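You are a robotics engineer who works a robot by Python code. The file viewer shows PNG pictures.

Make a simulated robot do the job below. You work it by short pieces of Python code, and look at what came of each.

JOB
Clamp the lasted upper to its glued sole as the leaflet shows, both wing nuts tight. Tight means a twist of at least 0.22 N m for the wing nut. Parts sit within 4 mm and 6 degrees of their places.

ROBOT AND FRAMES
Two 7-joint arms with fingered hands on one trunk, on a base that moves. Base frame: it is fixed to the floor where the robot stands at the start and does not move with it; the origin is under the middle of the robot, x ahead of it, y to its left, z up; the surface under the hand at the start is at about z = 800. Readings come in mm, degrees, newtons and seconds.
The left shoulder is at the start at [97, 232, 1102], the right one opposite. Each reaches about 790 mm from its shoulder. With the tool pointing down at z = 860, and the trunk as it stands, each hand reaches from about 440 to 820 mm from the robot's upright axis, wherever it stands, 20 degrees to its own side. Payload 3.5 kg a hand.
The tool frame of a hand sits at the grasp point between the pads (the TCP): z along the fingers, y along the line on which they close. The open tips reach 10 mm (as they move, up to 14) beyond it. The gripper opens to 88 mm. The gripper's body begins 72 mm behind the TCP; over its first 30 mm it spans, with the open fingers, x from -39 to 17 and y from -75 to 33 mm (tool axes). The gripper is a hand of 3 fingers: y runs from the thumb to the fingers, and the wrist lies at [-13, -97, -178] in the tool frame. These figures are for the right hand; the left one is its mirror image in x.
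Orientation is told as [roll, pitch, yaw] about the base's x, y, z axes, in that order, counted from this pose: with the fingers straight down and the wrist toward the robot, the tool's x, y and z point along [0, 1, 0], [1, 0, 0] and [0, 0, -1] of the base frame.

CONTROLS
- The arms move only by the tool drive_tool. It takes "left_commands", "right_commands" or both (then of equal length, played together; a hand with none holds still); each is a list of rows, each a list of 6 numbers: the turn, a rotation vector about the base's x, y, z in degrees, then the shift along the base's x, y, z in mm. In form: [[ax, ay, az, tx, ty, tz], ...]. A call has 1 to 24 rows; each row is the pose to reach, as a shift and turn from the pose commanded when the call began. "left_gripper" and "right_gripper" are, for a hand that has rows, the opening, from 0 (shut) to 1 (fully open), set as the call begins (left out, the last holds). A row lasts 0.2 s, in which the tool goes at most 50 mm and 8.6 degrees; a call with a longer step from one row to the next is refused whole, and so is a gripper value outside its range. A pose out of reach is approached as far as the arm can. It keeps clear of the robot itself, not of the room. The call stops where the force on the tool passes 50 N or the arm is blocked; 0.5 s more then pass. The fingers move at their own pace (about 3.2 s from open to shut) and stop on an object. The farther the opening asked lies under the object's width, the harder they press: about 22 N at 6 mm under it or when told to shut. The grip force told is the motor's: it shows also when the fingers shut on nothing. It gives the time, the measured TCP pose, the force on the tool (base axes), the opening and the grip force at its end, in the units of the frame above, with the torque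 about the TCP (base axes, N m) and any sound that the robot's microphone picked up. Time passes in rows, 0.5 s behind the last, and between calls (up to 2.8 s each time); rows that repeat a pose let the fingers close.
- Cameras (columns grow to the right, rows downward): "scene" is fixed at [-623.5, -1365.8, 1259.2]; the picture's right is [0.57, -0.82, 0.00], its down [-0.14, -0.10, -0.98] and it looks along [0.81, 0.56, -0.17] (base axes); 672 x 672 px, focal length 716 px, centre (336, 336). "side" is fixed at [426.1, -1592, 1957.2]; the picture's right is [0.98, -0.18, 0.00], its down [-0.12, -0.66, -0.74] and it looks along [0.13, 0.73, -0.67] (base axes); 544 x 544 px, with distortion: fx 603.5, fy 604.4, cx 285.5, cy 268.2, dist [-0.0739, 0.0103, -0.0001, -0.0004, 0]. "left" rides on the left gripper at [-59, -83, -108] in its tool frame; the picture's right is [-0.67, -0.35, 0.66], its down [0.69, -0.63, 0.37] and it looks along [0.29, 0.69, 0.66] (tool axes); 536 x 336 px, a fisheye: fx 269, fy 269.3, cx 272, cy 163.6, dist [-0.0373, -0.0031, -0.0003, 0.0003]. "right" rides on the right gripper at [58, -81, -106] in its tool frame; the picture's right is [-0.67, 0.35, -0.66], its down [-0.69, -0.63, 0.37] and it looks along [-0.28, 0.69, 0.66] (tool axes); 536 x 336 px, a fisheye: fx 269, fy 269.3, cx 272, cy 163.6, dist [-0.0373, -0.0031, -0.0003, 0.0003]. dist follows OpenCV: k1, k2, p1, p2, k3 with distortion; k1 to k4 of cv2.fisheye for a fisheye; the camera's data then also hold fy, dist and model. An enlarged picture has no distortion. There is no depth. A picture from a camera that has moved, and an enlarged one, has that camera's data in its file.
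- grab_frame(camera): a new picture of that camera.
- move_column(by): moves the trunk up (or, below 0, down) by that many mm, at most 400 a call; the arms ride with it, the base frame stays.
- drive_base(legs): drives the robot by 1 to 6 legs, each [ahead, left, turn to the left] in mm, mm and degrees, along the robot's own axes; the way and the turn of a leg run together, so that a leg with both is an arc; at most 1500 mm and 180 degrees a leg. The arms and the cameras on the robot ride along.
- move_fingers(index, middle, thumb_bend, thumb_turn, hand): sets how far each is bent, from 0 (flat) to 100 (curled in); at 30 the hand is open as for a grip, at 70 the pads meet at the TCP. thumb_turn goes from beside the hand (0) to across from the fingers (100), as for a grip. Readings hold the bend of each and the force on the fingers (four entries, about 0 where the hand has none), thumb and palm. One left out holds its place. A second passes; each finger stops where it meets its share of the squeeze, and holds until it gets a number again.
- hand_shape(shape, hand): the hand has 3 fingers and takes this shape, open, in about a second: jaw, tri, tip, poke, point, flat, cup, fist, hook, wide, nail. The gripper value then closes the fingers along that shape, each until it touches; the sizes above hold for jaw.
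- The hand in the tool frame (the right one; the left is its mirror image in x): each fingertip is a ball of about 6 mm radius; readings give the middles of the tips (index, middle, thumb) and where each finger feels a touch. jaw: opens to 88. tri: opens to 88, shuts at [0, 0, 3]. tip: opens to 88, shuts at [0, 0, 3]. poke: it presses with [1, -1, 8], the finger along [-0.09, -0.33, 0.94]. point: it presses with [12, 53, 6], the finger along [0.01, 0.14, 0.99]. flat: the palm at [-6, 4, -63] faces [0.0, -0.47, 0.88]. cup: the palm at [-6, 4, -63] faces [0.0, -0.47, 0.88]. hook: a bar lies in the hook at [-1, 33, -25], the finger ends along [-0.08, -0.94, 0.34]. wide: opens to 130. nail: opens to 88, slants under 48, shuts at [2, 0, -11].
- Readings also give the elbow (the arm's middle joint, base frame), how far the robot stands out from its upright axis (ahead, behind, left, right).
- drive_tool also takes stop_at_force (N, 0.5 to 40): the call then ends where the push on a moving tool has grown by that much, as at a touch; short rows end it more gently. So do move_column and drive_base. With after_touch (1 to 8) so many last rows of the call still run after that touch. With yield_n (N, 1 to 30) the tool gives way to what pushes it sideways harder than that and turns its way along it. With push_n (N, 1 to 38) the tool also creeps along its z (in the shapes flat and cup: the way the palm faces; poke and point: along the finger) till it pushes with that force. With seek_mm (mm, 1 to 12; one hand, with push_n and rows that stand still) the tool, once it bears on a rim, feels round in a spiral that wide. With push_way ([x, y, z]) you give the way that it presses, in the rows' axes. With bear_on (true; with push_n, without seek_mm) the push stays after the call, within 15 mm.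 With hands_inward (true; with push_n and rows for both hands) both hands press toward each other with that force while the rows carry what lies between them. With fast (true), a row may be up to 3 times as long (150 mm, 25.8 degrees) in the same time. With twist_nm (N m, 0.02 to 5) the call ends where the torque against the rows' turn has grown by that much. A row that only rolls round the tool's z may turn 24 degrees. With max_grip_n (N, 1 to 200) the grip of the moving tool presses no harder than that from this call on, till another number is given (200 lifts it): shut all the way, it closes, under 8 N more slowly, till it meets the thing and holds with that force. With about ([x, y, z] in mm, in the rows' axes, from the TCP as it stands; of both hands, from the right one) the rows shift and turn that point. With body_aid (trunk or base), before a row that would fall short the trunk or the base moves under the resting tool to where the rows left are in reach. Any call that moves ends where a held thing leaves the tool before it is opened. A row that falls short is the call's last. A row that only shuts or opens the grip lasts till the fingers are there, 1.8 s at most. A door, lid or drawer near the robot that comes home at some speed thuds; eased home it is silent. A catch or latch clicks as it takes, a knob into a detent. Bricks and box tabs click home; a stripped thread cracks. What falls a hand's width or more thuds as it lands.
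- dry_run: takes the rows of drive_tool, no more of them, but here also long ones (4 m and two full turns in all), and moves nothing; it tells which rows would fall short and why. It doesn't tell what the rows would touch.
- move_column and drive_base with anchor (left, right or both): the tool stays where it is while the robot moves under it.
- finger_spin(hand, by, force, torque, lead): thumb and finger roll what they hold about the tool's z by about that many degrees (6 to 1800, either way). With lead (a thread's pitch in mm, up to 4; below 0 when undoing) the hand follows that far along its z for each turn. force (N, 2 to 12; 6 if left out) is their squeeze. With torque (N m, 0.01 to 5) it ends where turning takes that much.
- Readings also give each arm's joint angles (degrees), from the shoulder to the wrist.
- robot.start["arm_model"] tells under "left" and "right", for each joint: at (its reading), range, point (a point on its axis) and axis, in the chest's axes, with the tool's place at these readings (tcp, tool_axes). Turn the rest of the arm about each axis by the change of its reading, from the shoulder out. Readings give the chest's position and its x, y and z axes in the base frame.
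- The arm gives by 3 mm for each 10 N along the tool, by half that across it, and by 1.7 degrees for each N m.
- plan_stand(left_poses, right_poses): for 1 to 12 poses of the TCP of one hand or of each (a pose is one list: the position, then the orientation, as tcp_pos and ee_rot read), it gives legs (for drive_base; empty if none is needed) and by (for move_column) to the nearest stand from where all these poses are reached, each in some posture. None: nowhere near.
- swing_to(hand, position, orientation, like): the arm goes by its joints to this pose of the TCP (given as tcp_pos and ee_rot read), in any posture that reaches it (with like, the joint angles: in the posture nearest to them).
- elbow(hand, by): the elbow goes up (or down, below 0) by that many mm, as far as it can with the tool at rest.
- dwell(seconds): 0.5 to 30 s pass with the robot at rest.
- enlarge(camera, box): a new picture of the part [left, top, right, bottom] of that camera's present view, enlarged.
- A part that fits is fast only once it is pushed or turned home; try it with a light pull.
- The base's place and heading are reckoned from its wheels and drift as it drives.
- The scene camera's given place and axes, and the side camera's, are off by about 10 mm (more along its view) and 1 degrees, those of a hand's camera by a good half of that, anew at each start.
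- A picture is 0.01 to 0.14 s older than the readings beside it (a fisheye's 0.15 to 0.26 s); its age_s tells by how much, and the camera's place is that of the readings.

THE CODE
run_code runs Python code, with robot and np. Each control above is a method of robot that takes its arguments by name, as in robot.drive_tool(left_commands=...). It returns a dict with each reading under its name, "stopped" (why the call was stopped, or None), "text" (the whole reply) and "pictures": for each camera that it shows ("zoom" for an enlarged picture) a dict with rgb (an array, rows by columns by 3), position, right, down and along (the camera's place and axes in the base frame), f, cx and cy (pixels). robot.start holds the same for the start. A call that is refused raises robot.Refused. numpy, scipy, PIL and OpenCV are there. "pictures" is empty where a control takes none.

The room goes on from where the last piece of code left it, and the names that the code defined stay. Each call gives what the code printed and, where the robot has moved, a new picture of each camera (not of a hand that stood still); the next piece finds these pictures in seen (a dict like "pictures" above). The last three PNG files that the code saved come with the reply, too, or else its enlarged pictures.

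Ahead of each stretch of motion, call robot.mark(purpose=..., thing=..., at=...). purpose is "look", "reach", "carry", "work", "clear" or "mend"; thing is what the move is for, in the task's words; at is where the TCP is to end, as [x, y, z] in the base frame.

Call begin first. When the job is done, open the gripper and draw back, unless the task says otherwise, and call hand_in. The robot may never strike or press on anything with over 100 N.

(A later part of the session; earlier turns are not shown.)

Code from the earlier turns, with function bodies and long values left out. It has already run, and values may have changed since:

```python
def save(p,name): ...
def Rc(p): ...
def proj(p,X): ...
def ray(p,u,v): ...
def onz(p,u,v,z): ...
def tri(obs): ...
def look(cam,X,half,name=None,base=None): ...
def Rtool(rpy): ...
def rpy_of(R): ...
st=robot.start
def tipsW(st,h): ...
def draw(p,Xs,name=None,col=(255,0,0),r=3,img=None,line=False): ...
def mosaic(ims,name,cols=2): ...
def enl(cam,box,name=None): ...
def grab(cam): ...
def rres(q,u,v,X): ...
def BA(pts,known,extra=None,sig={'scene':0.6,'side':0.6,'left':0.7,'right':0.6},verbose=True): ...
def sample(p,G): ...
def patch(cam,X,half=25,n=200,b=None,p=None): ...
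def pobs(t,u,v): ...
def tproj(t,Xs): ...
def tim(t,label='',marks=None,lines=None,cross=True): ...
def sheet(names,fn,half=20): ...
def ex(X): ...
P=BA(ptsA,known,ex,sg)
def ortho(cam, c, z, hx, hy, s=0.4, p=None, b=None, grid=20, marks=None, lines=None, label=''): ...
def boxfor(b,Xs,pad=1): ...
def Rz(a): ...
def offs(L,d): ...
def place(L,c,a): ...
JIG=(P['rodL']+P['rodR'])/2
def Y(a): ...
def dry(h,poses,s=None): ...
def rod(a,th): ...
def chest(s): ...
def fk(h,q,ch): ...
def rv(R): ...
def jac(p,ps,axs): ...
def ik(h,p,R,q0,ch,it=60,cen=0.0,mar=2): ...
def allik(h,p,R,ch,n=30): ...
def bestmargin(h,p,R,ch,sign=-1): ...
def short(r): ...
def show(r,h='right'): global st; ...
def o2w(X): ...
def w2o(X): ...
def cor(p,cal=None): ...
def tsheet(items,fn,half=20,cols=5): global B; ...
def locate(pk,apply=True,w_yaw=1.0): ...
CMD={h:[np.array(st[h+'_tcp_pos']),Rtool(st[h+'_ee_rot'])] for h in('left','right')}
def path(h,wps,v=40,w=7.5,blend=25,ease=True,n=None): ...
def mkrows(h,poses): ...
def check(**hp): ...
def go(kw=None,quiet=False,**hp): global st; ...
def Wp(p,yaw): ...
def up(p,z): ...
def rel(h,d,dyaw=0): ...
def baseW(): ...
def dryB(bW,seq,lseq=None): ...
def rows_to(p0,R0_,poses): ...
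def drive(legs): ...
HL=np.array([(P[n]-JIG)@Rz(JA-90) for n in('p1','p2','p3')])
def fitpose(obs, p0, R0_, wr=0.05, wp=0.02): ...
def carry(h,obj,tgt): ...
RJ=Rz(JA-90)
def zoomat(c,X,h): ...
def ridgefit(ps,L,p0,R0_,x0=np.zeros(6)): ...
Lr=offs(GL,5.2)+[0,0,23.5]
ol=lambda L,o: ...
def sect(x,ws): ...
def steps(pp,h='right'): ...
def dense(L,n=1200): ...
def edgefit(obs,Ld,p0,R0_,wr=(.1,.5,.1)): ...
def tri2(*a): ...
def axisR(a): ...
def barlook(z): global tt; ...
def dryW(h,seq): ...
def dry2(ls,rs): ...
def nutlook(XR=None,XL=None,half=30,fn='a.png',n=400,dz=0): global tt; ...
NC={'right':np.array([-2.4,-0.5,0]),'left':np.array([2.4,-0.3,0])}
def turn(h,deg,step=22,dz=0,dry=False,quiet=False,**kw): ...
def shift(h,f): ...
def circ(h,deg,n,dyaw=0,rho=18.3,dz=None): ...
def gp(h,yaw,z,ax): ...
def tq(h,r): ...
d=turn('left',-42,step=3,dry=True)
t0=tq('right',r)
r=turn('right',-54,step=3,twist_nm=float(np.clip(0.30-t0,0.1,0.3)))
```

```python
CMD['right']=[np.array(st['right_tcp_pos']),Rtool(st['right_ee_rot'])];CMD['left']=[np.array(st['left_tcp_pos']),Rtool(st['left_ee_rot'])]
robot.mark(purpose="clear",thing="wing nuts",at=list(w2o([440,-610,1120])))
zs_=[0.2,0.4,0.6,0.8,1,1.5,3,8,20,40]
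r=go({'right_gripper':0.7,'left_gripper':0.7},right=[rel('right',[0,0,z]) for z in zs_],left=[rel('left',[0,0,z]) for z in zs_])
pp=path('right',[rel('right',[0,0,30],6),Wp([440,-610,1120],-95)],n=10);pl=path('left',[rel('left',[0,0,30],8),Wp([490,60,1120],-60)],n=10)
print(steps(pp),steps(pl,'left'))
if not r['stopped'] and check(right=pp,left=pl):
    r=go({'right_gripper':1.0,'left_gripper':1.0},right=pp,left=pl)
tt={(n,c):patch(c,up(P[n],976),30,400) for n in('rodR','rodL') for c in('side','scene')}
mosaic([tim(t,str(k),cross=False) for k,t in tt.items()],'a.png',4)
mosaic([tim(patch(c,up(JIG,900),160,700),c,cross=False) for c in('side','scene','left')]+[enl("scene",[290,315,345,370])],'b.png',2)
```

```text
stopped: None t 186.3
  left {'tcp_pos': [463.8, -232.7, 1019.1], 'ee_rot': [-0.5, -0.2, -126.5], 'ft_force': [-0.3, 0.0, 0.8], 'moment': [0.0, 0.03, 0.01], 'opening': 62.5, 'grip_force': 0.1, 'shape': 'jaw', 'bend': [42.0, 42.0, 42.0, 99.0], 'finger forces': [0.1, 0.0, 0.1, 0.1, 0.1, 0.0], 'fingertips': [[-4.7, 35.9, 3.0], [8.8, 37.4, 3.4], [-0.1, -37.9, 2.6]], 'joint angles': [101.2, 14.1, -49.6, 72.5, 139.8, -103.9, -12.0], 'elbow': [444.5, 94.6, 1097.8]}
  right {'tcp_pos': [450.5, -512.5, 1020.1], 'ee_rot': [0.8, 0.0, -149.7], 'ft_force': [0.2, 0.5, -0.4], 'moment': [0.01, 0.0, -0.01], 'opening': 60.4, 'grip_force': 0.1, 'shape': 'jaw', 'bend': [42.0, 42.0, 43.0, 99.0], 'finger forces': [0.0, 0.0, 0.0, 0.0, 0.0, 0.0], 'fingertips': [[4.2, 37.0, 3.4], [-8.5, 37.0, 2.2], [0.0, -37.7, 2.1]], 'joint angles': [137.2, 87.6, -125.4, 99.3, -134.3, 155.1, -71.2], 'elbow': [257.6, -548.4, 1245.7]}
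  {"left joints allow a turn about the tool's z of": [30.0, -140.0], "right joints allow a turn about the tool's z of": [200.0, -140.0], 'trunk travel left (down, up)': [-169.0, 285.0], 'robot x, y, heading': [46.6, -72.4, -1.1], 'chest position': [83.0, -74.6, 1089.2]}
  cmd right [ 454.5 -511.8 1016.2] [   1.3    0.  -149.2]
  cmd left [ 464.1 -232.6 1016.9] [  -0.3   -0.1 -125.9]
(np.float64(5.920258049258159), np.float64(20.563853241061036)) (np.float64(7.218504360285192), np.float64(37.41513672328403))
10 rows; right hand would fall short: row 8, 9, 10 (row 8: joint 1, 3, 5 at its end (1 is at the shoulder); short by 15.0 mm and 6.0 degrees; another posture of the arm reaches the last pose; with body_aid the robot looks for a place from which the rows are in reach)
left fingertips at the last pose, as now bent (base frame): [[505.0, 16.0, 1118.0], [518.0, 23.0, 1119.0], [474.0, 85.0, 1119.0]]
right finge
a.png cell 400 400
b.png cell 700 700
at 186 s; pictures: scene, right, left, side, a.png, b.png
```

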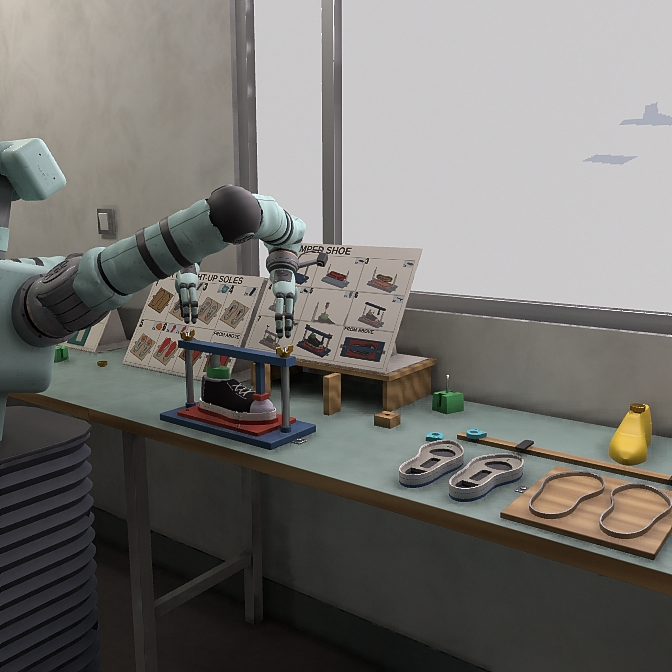

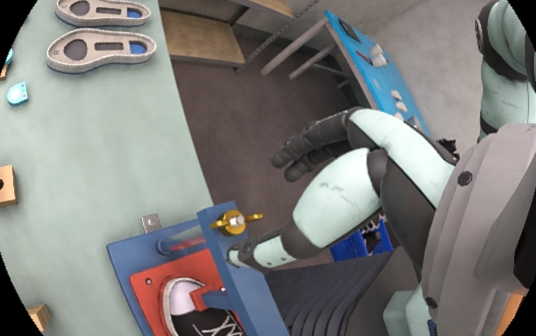

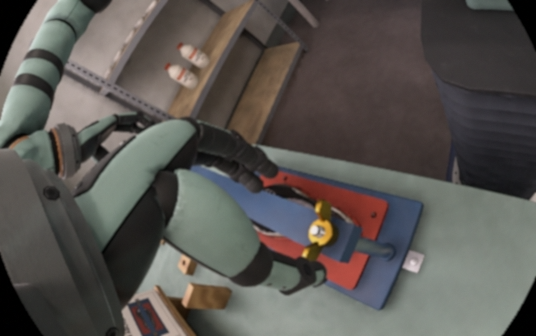

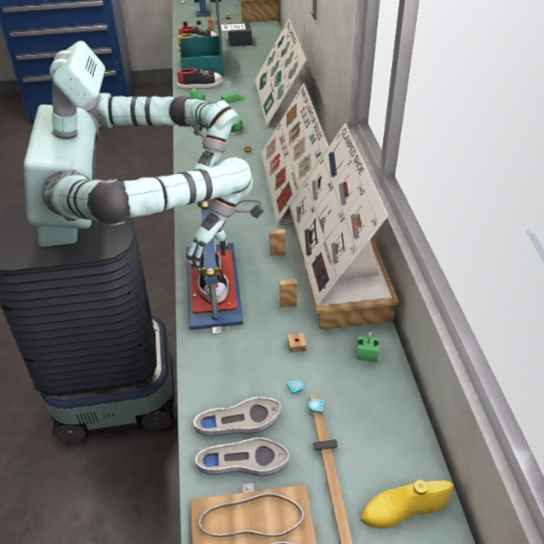

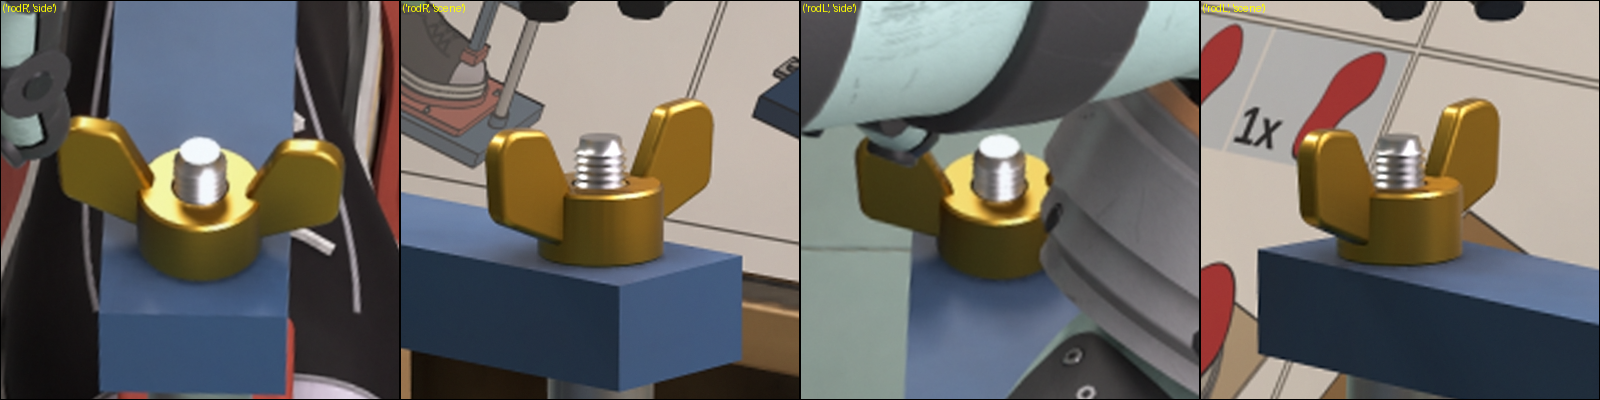

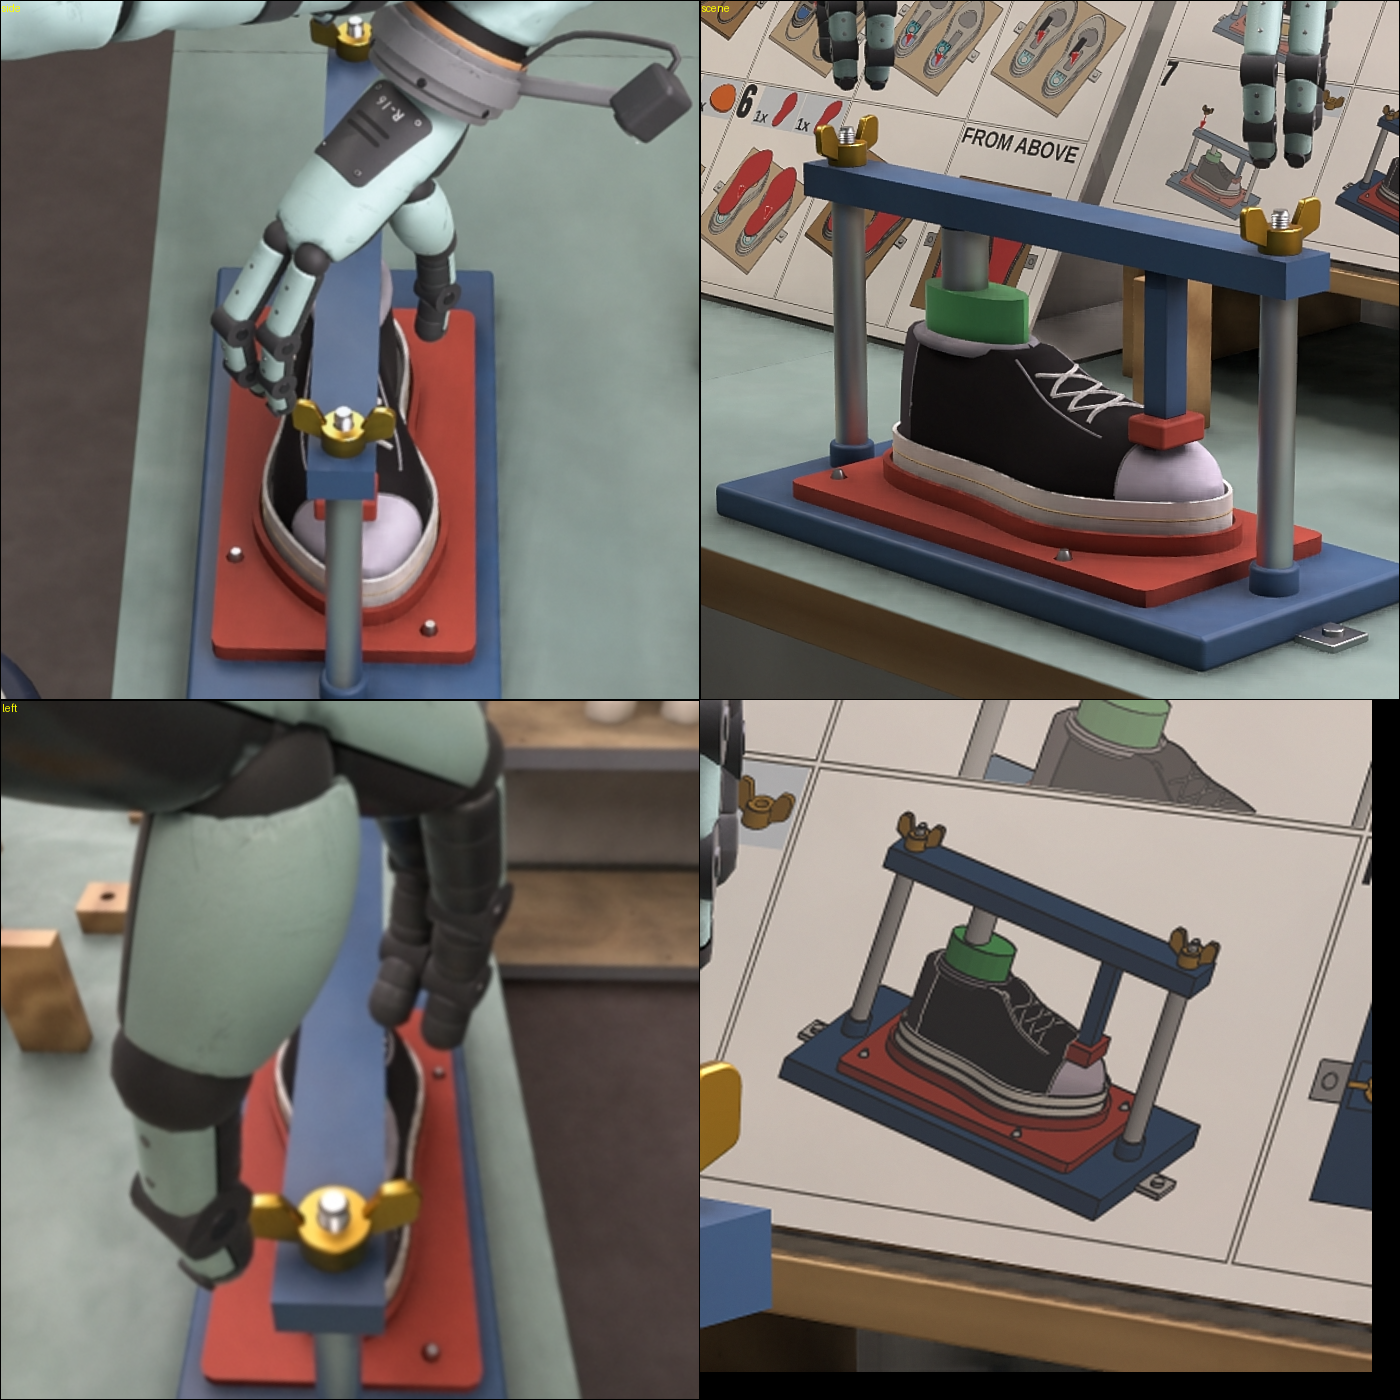

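```python
print([l for l in r['text'].split('\n') if not l.startswith(('left_','right_'))])
pp=path('right',[rel('right',[0,0,25],0),Wp([455,-640,1095],-150)],n=10)
if check(right=pp,left=pl):
    robot.mark(purpose="clear",thing="wing nuts",at=list(pp[-1][0]))
    r=go({'right_gripper':1.0,'left_gripper':1.0},right=pp,left=pl)
tt={(n,c):patch(c,up(P[n],976),30,400) for n in('rodR','rodL') for c in('side','scene')}
mosaic([tim(t,str(k),cross=False) for k,t in tt.items()],'a.png',4)
mk=[JIG+RJ@h for h in HL]+[up(JIG,921.4)+RJ@[-55.3,0,0],up(JIG,951.4)+RJ@[-55.3,0,0]]
mosaic([tim(patch(c,up(JIG,900),170,700),c,marks=mk if c!='left' else None,lines=[ol(Lr,(up(JIG,824.8),RJ))] if c!='left' else None,cross=False) for c in('side','scene','left')],'b.png',2)
```

```text
['time: 186.3', "left joints allow a turn about the tool's z of: [30.0, -140.0]", "right joints allow a turn about the tool's z of: [200.0, -140.0]", 'trunk travel left (down, up): [-169.0, 285.0]', 'robot x, y, heading: [46.6, -72.4, -1.1]', 'stands out: [549.0, 230.0, 303.0, 548.0]', 'chest position: [83.0, -74.6, 1089.2]', 'chest axes: [[0.976, -0.0207, -0.2167], [0.0216, 0.9998, 0.0018], [0.2166, -0.0064, 0.9762]]']
10 rows; right hand would fall short: row 9, 10 (row 9: joint 3, 6 at its end (1 is at the shoulder); short by 19.0 mm and 0.0 degrees; another posture of the arm reaches the last pose; with body_aid the robot looks for a place from which the rows are in reach)
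left fingertips at the last pose, as now bent (base frame): [[505.0, 16.0, 1118.0], [518.0, 23.0, 1119.0], [474.0, 85.0, 1119.0]]
right fingertips 
a.png cell 400 400
b.png cell 700 700
at 186 s; pictures: scene, side, a.png, b.png
```

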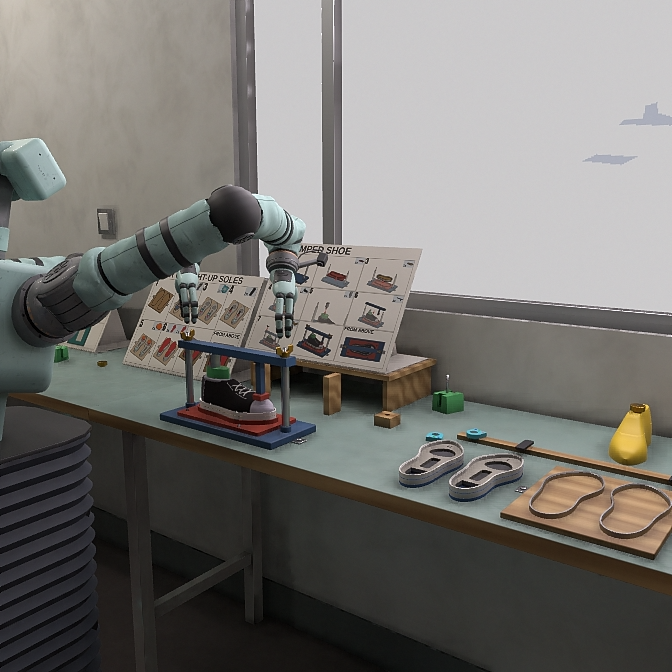

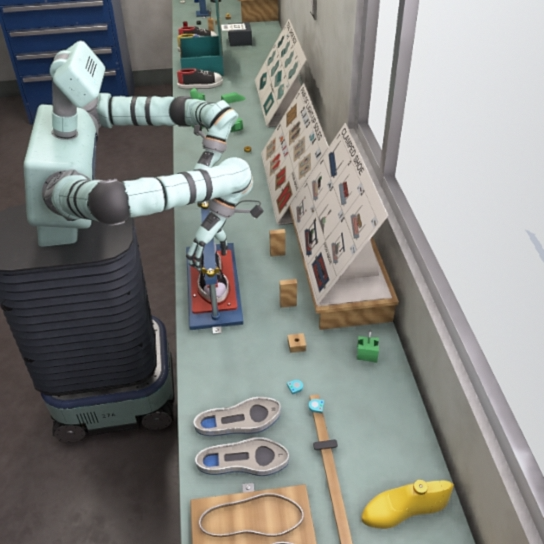

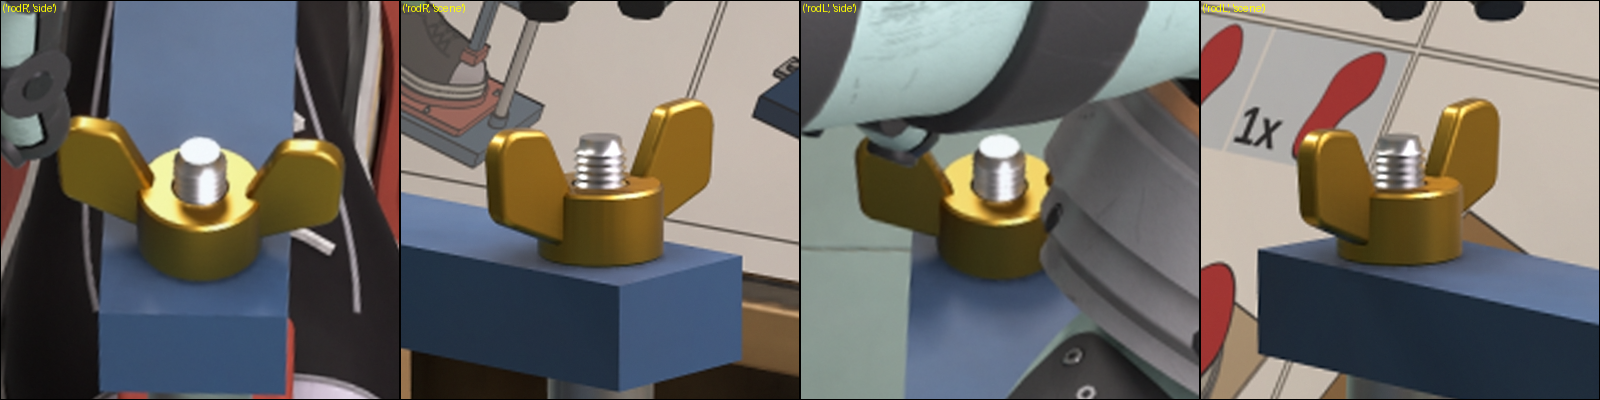

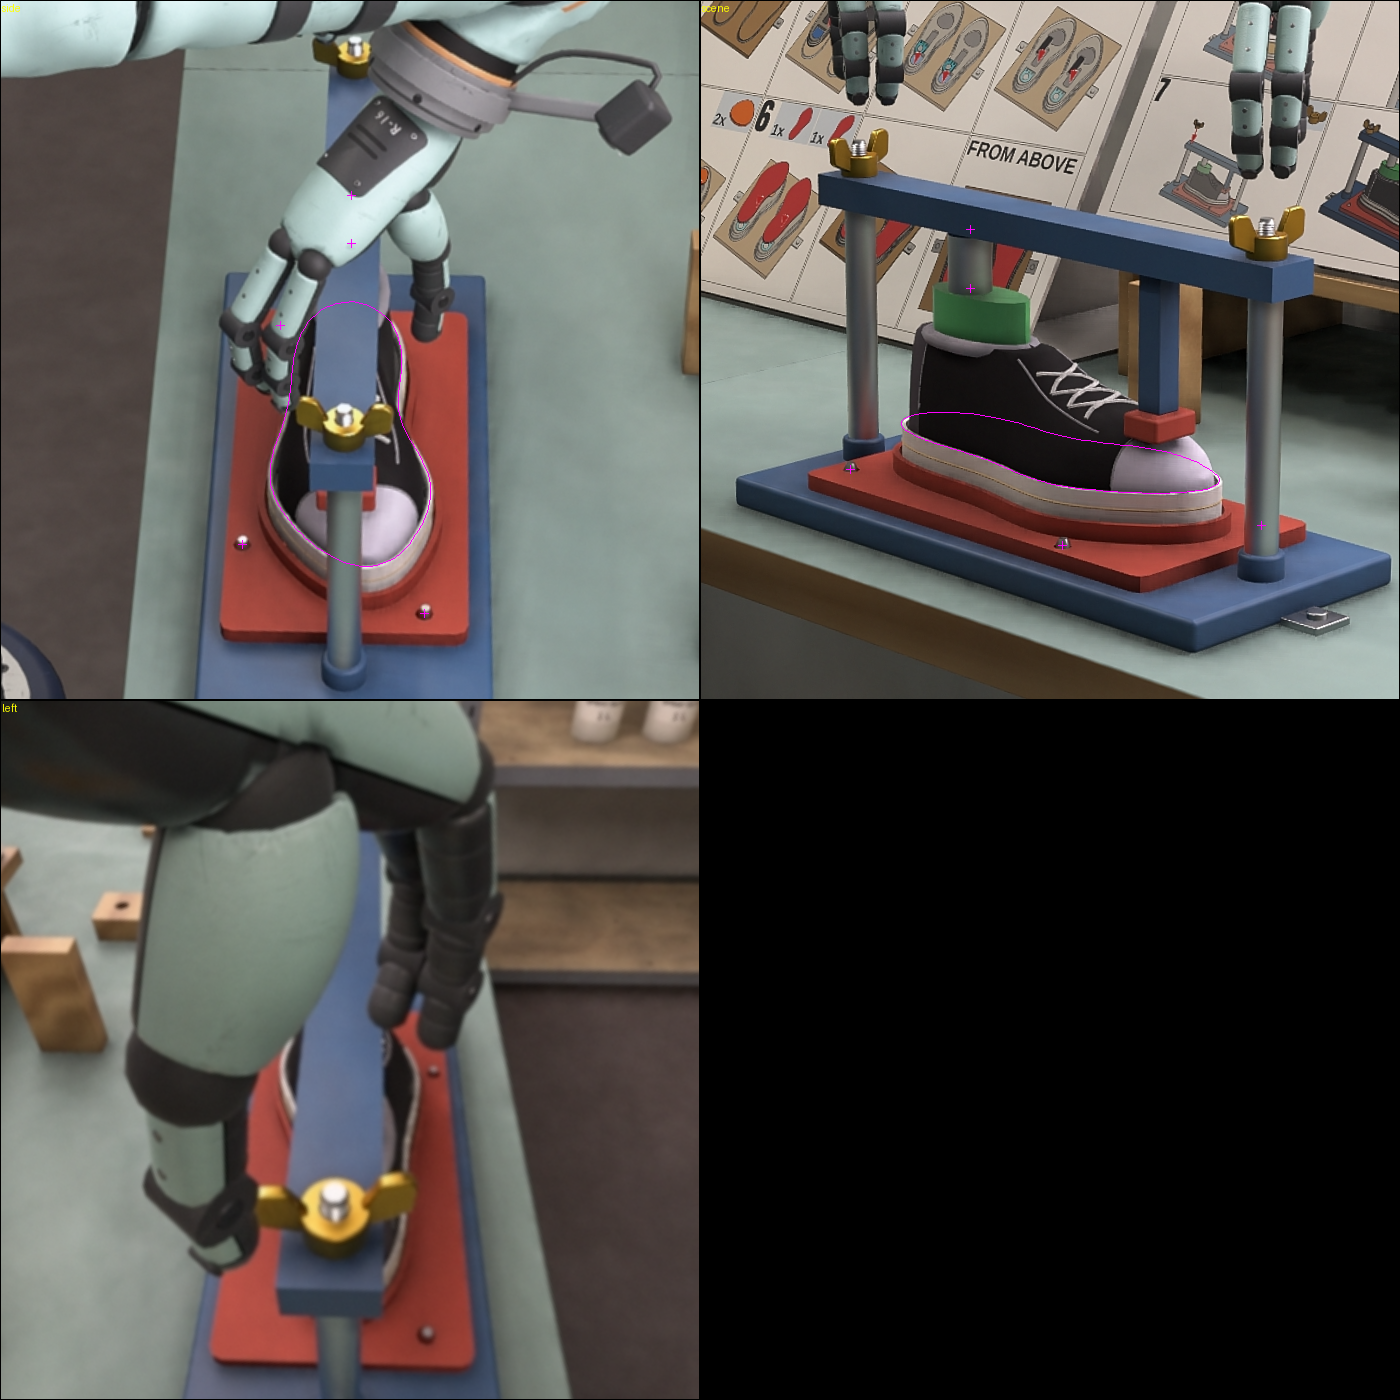

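```python
for p,y in [([480,-690,1070],-125),([470,-690,1050],-140),([470,-690,1030],-140)]:
    pp=path('right',[rel('right',[0,-10,20],2),Wp(p,y)],n=10)
    if check(right=pp,left=pl):
        robot.mark(purpose="clear",thing="wing nuts",at=list(pp[-1][0]))
        r=go({'right_gripper':1.0,'left_gripper':1.0},right=pp,left=pl);break
tt={(n,c):patch(c,up(P[n],976),30,400) for n in('rodR','rodL') for c in('side','scene')}
mosaic([tim(t,str(k),cross=False) for k,t in tt.items()],'a.png',4)
mosaic([tim(patch(c,up(JIG,900),170,700),c,cross=False) for c in('scene','left')],'b.png',2)
```

```text
10 rows; every row is in reach
left fingertips at the last pose, as now bent (base frame): [[505.0, 16.0, 1118.0], [518.0, 23.0, 1119.0], [474.0, 85.0, 1119.0]]
right fingertips at the last pose, as now bent (base frame): [[451.0, -731.0, 1070.0], [439.0, -723.0, 1070.0], [491.0, -668.0, 1071.0]]
stopped: None t 189.2
  left {'tcp_pos': [490.8, 53.2, 1121.5], 'ee_rot': [0.0, 0.0, -61.4], 'ft_force': [-0.5, 0.0, 0.0], 'moment': [-0.01, 0.03, 0.03], 'opening': 86.4, 'grip_force': 0.1, 'shape': 'jaw', 'bend': [31.0, 30.0, 33.0, 97.0], 'finger forces': [0.1, 0.0, 0.0, 0.0, 0.1, 0.0], 'fingertips': [[-4.5, 49.3, 2.4], [9.2, 49.8, 2.4], [-0.1, -50.0, 0.6]], 'joint angles': [97.5, 75.8, -43.5, 114.6, 137.9, -92.2, 36.1], 'elbow': [340.9, 379.1, 1175.1]}
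  right {'tcp_pos': [467.7, -697.5, 1073.4], 'ee_rot': [-0.4, 0.1, -126.3], 'ft_force': [0.2, 0.0, 0.5], 'moment': [0.02, 0.0, -0.03], 'opening': 83.5, 'grip_force': 0.2, 'shape': 'jaw', 'bend': [30.0, 30.0, 33.0, 97.0], 'finger forces': [0.0, 0.0, 0.0, 0.0, 0.0, 0.0], 'fingertips': [[4.3, 49.9, 2.0], [-8.0, 49.7, 3.2], [0.6, -49.8, 0.3]], 'joint angles': [146.3, 91.3, -140.0, 71.6, -144.3, 135.9, -115.3], 'elbow': [230.3, -553.8, 1246.5]}
  {"left joints allow a turn about the tool's z of": [40.0, -130.0], "right joints allow a turn about the tool's z of": [40.0, -80.0], 'trunk travel left (down, up)': [-169.0, 285.0], 'robot x, y, heading': [46.6, -72.4, -1.1], 'chest position': [83.1, -72.7, 1089.3]}
  cmd right [ 471.29 -697.93 1070.59] [   0.      0.   -125.93]
  cmd left [ 493.52   51.81 1120.59] [  0.     0.   -60.93]
a.png cell 400 400
b.png cell 700 700
at 189 s; pictures: scene, right, left, side, a.png, b.png
```

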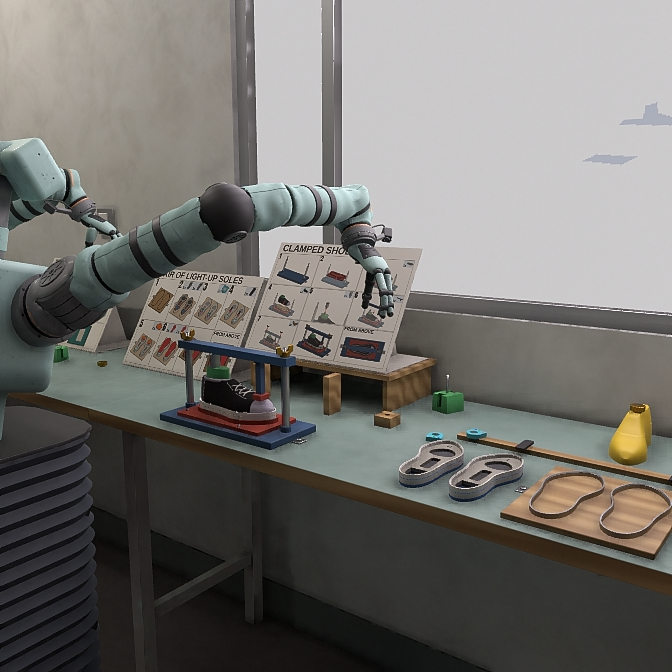

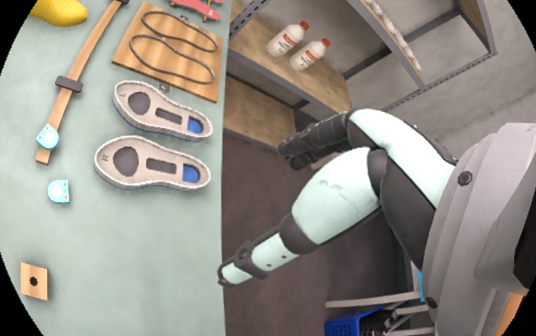

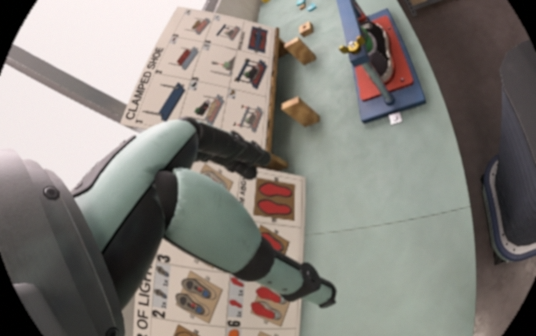

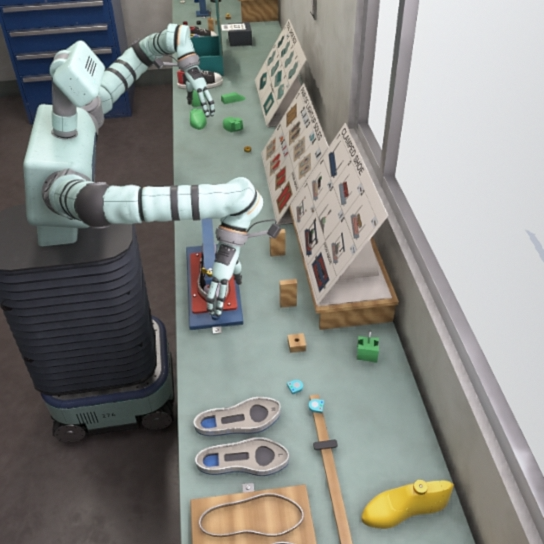

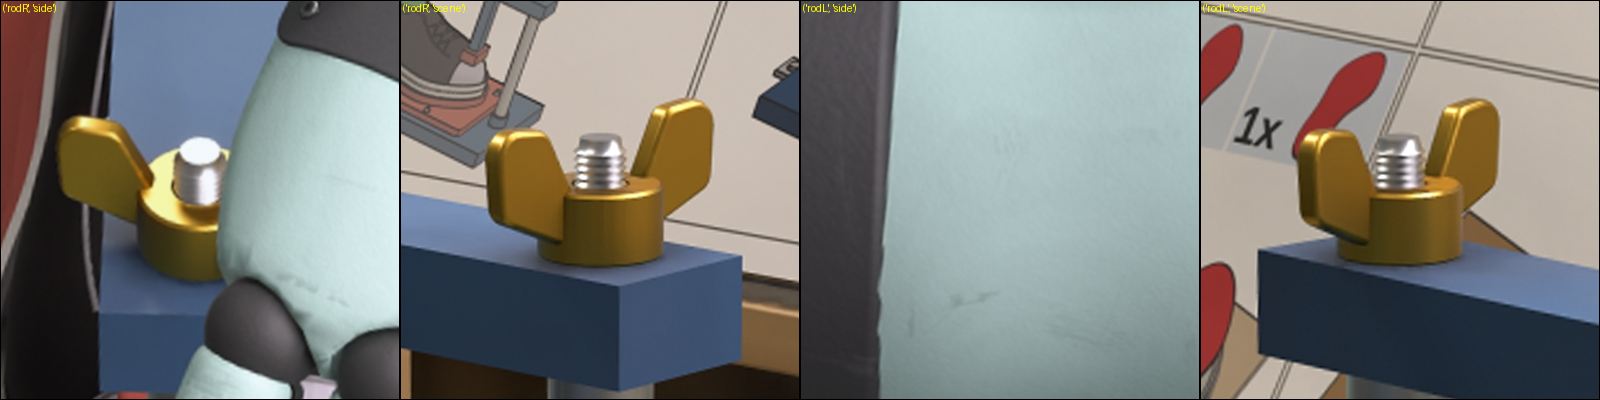

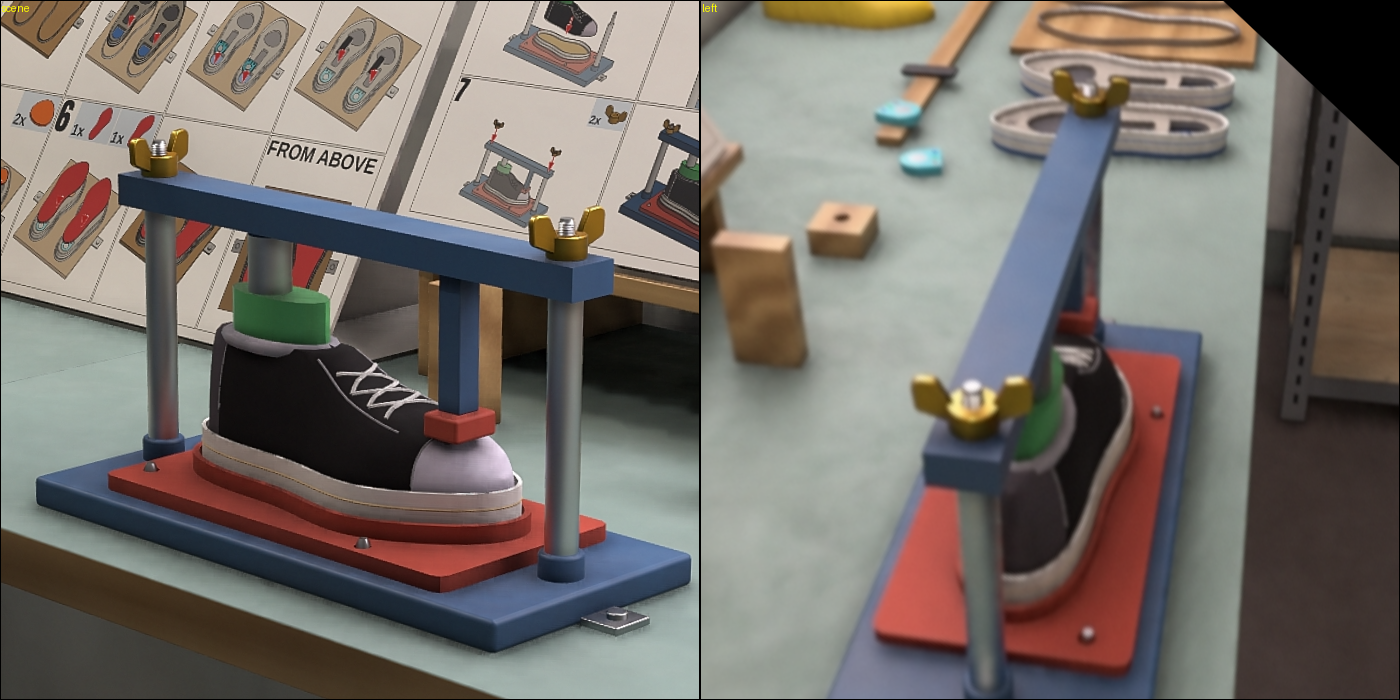

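Request:
hand_in()

```text
Handed in.
```

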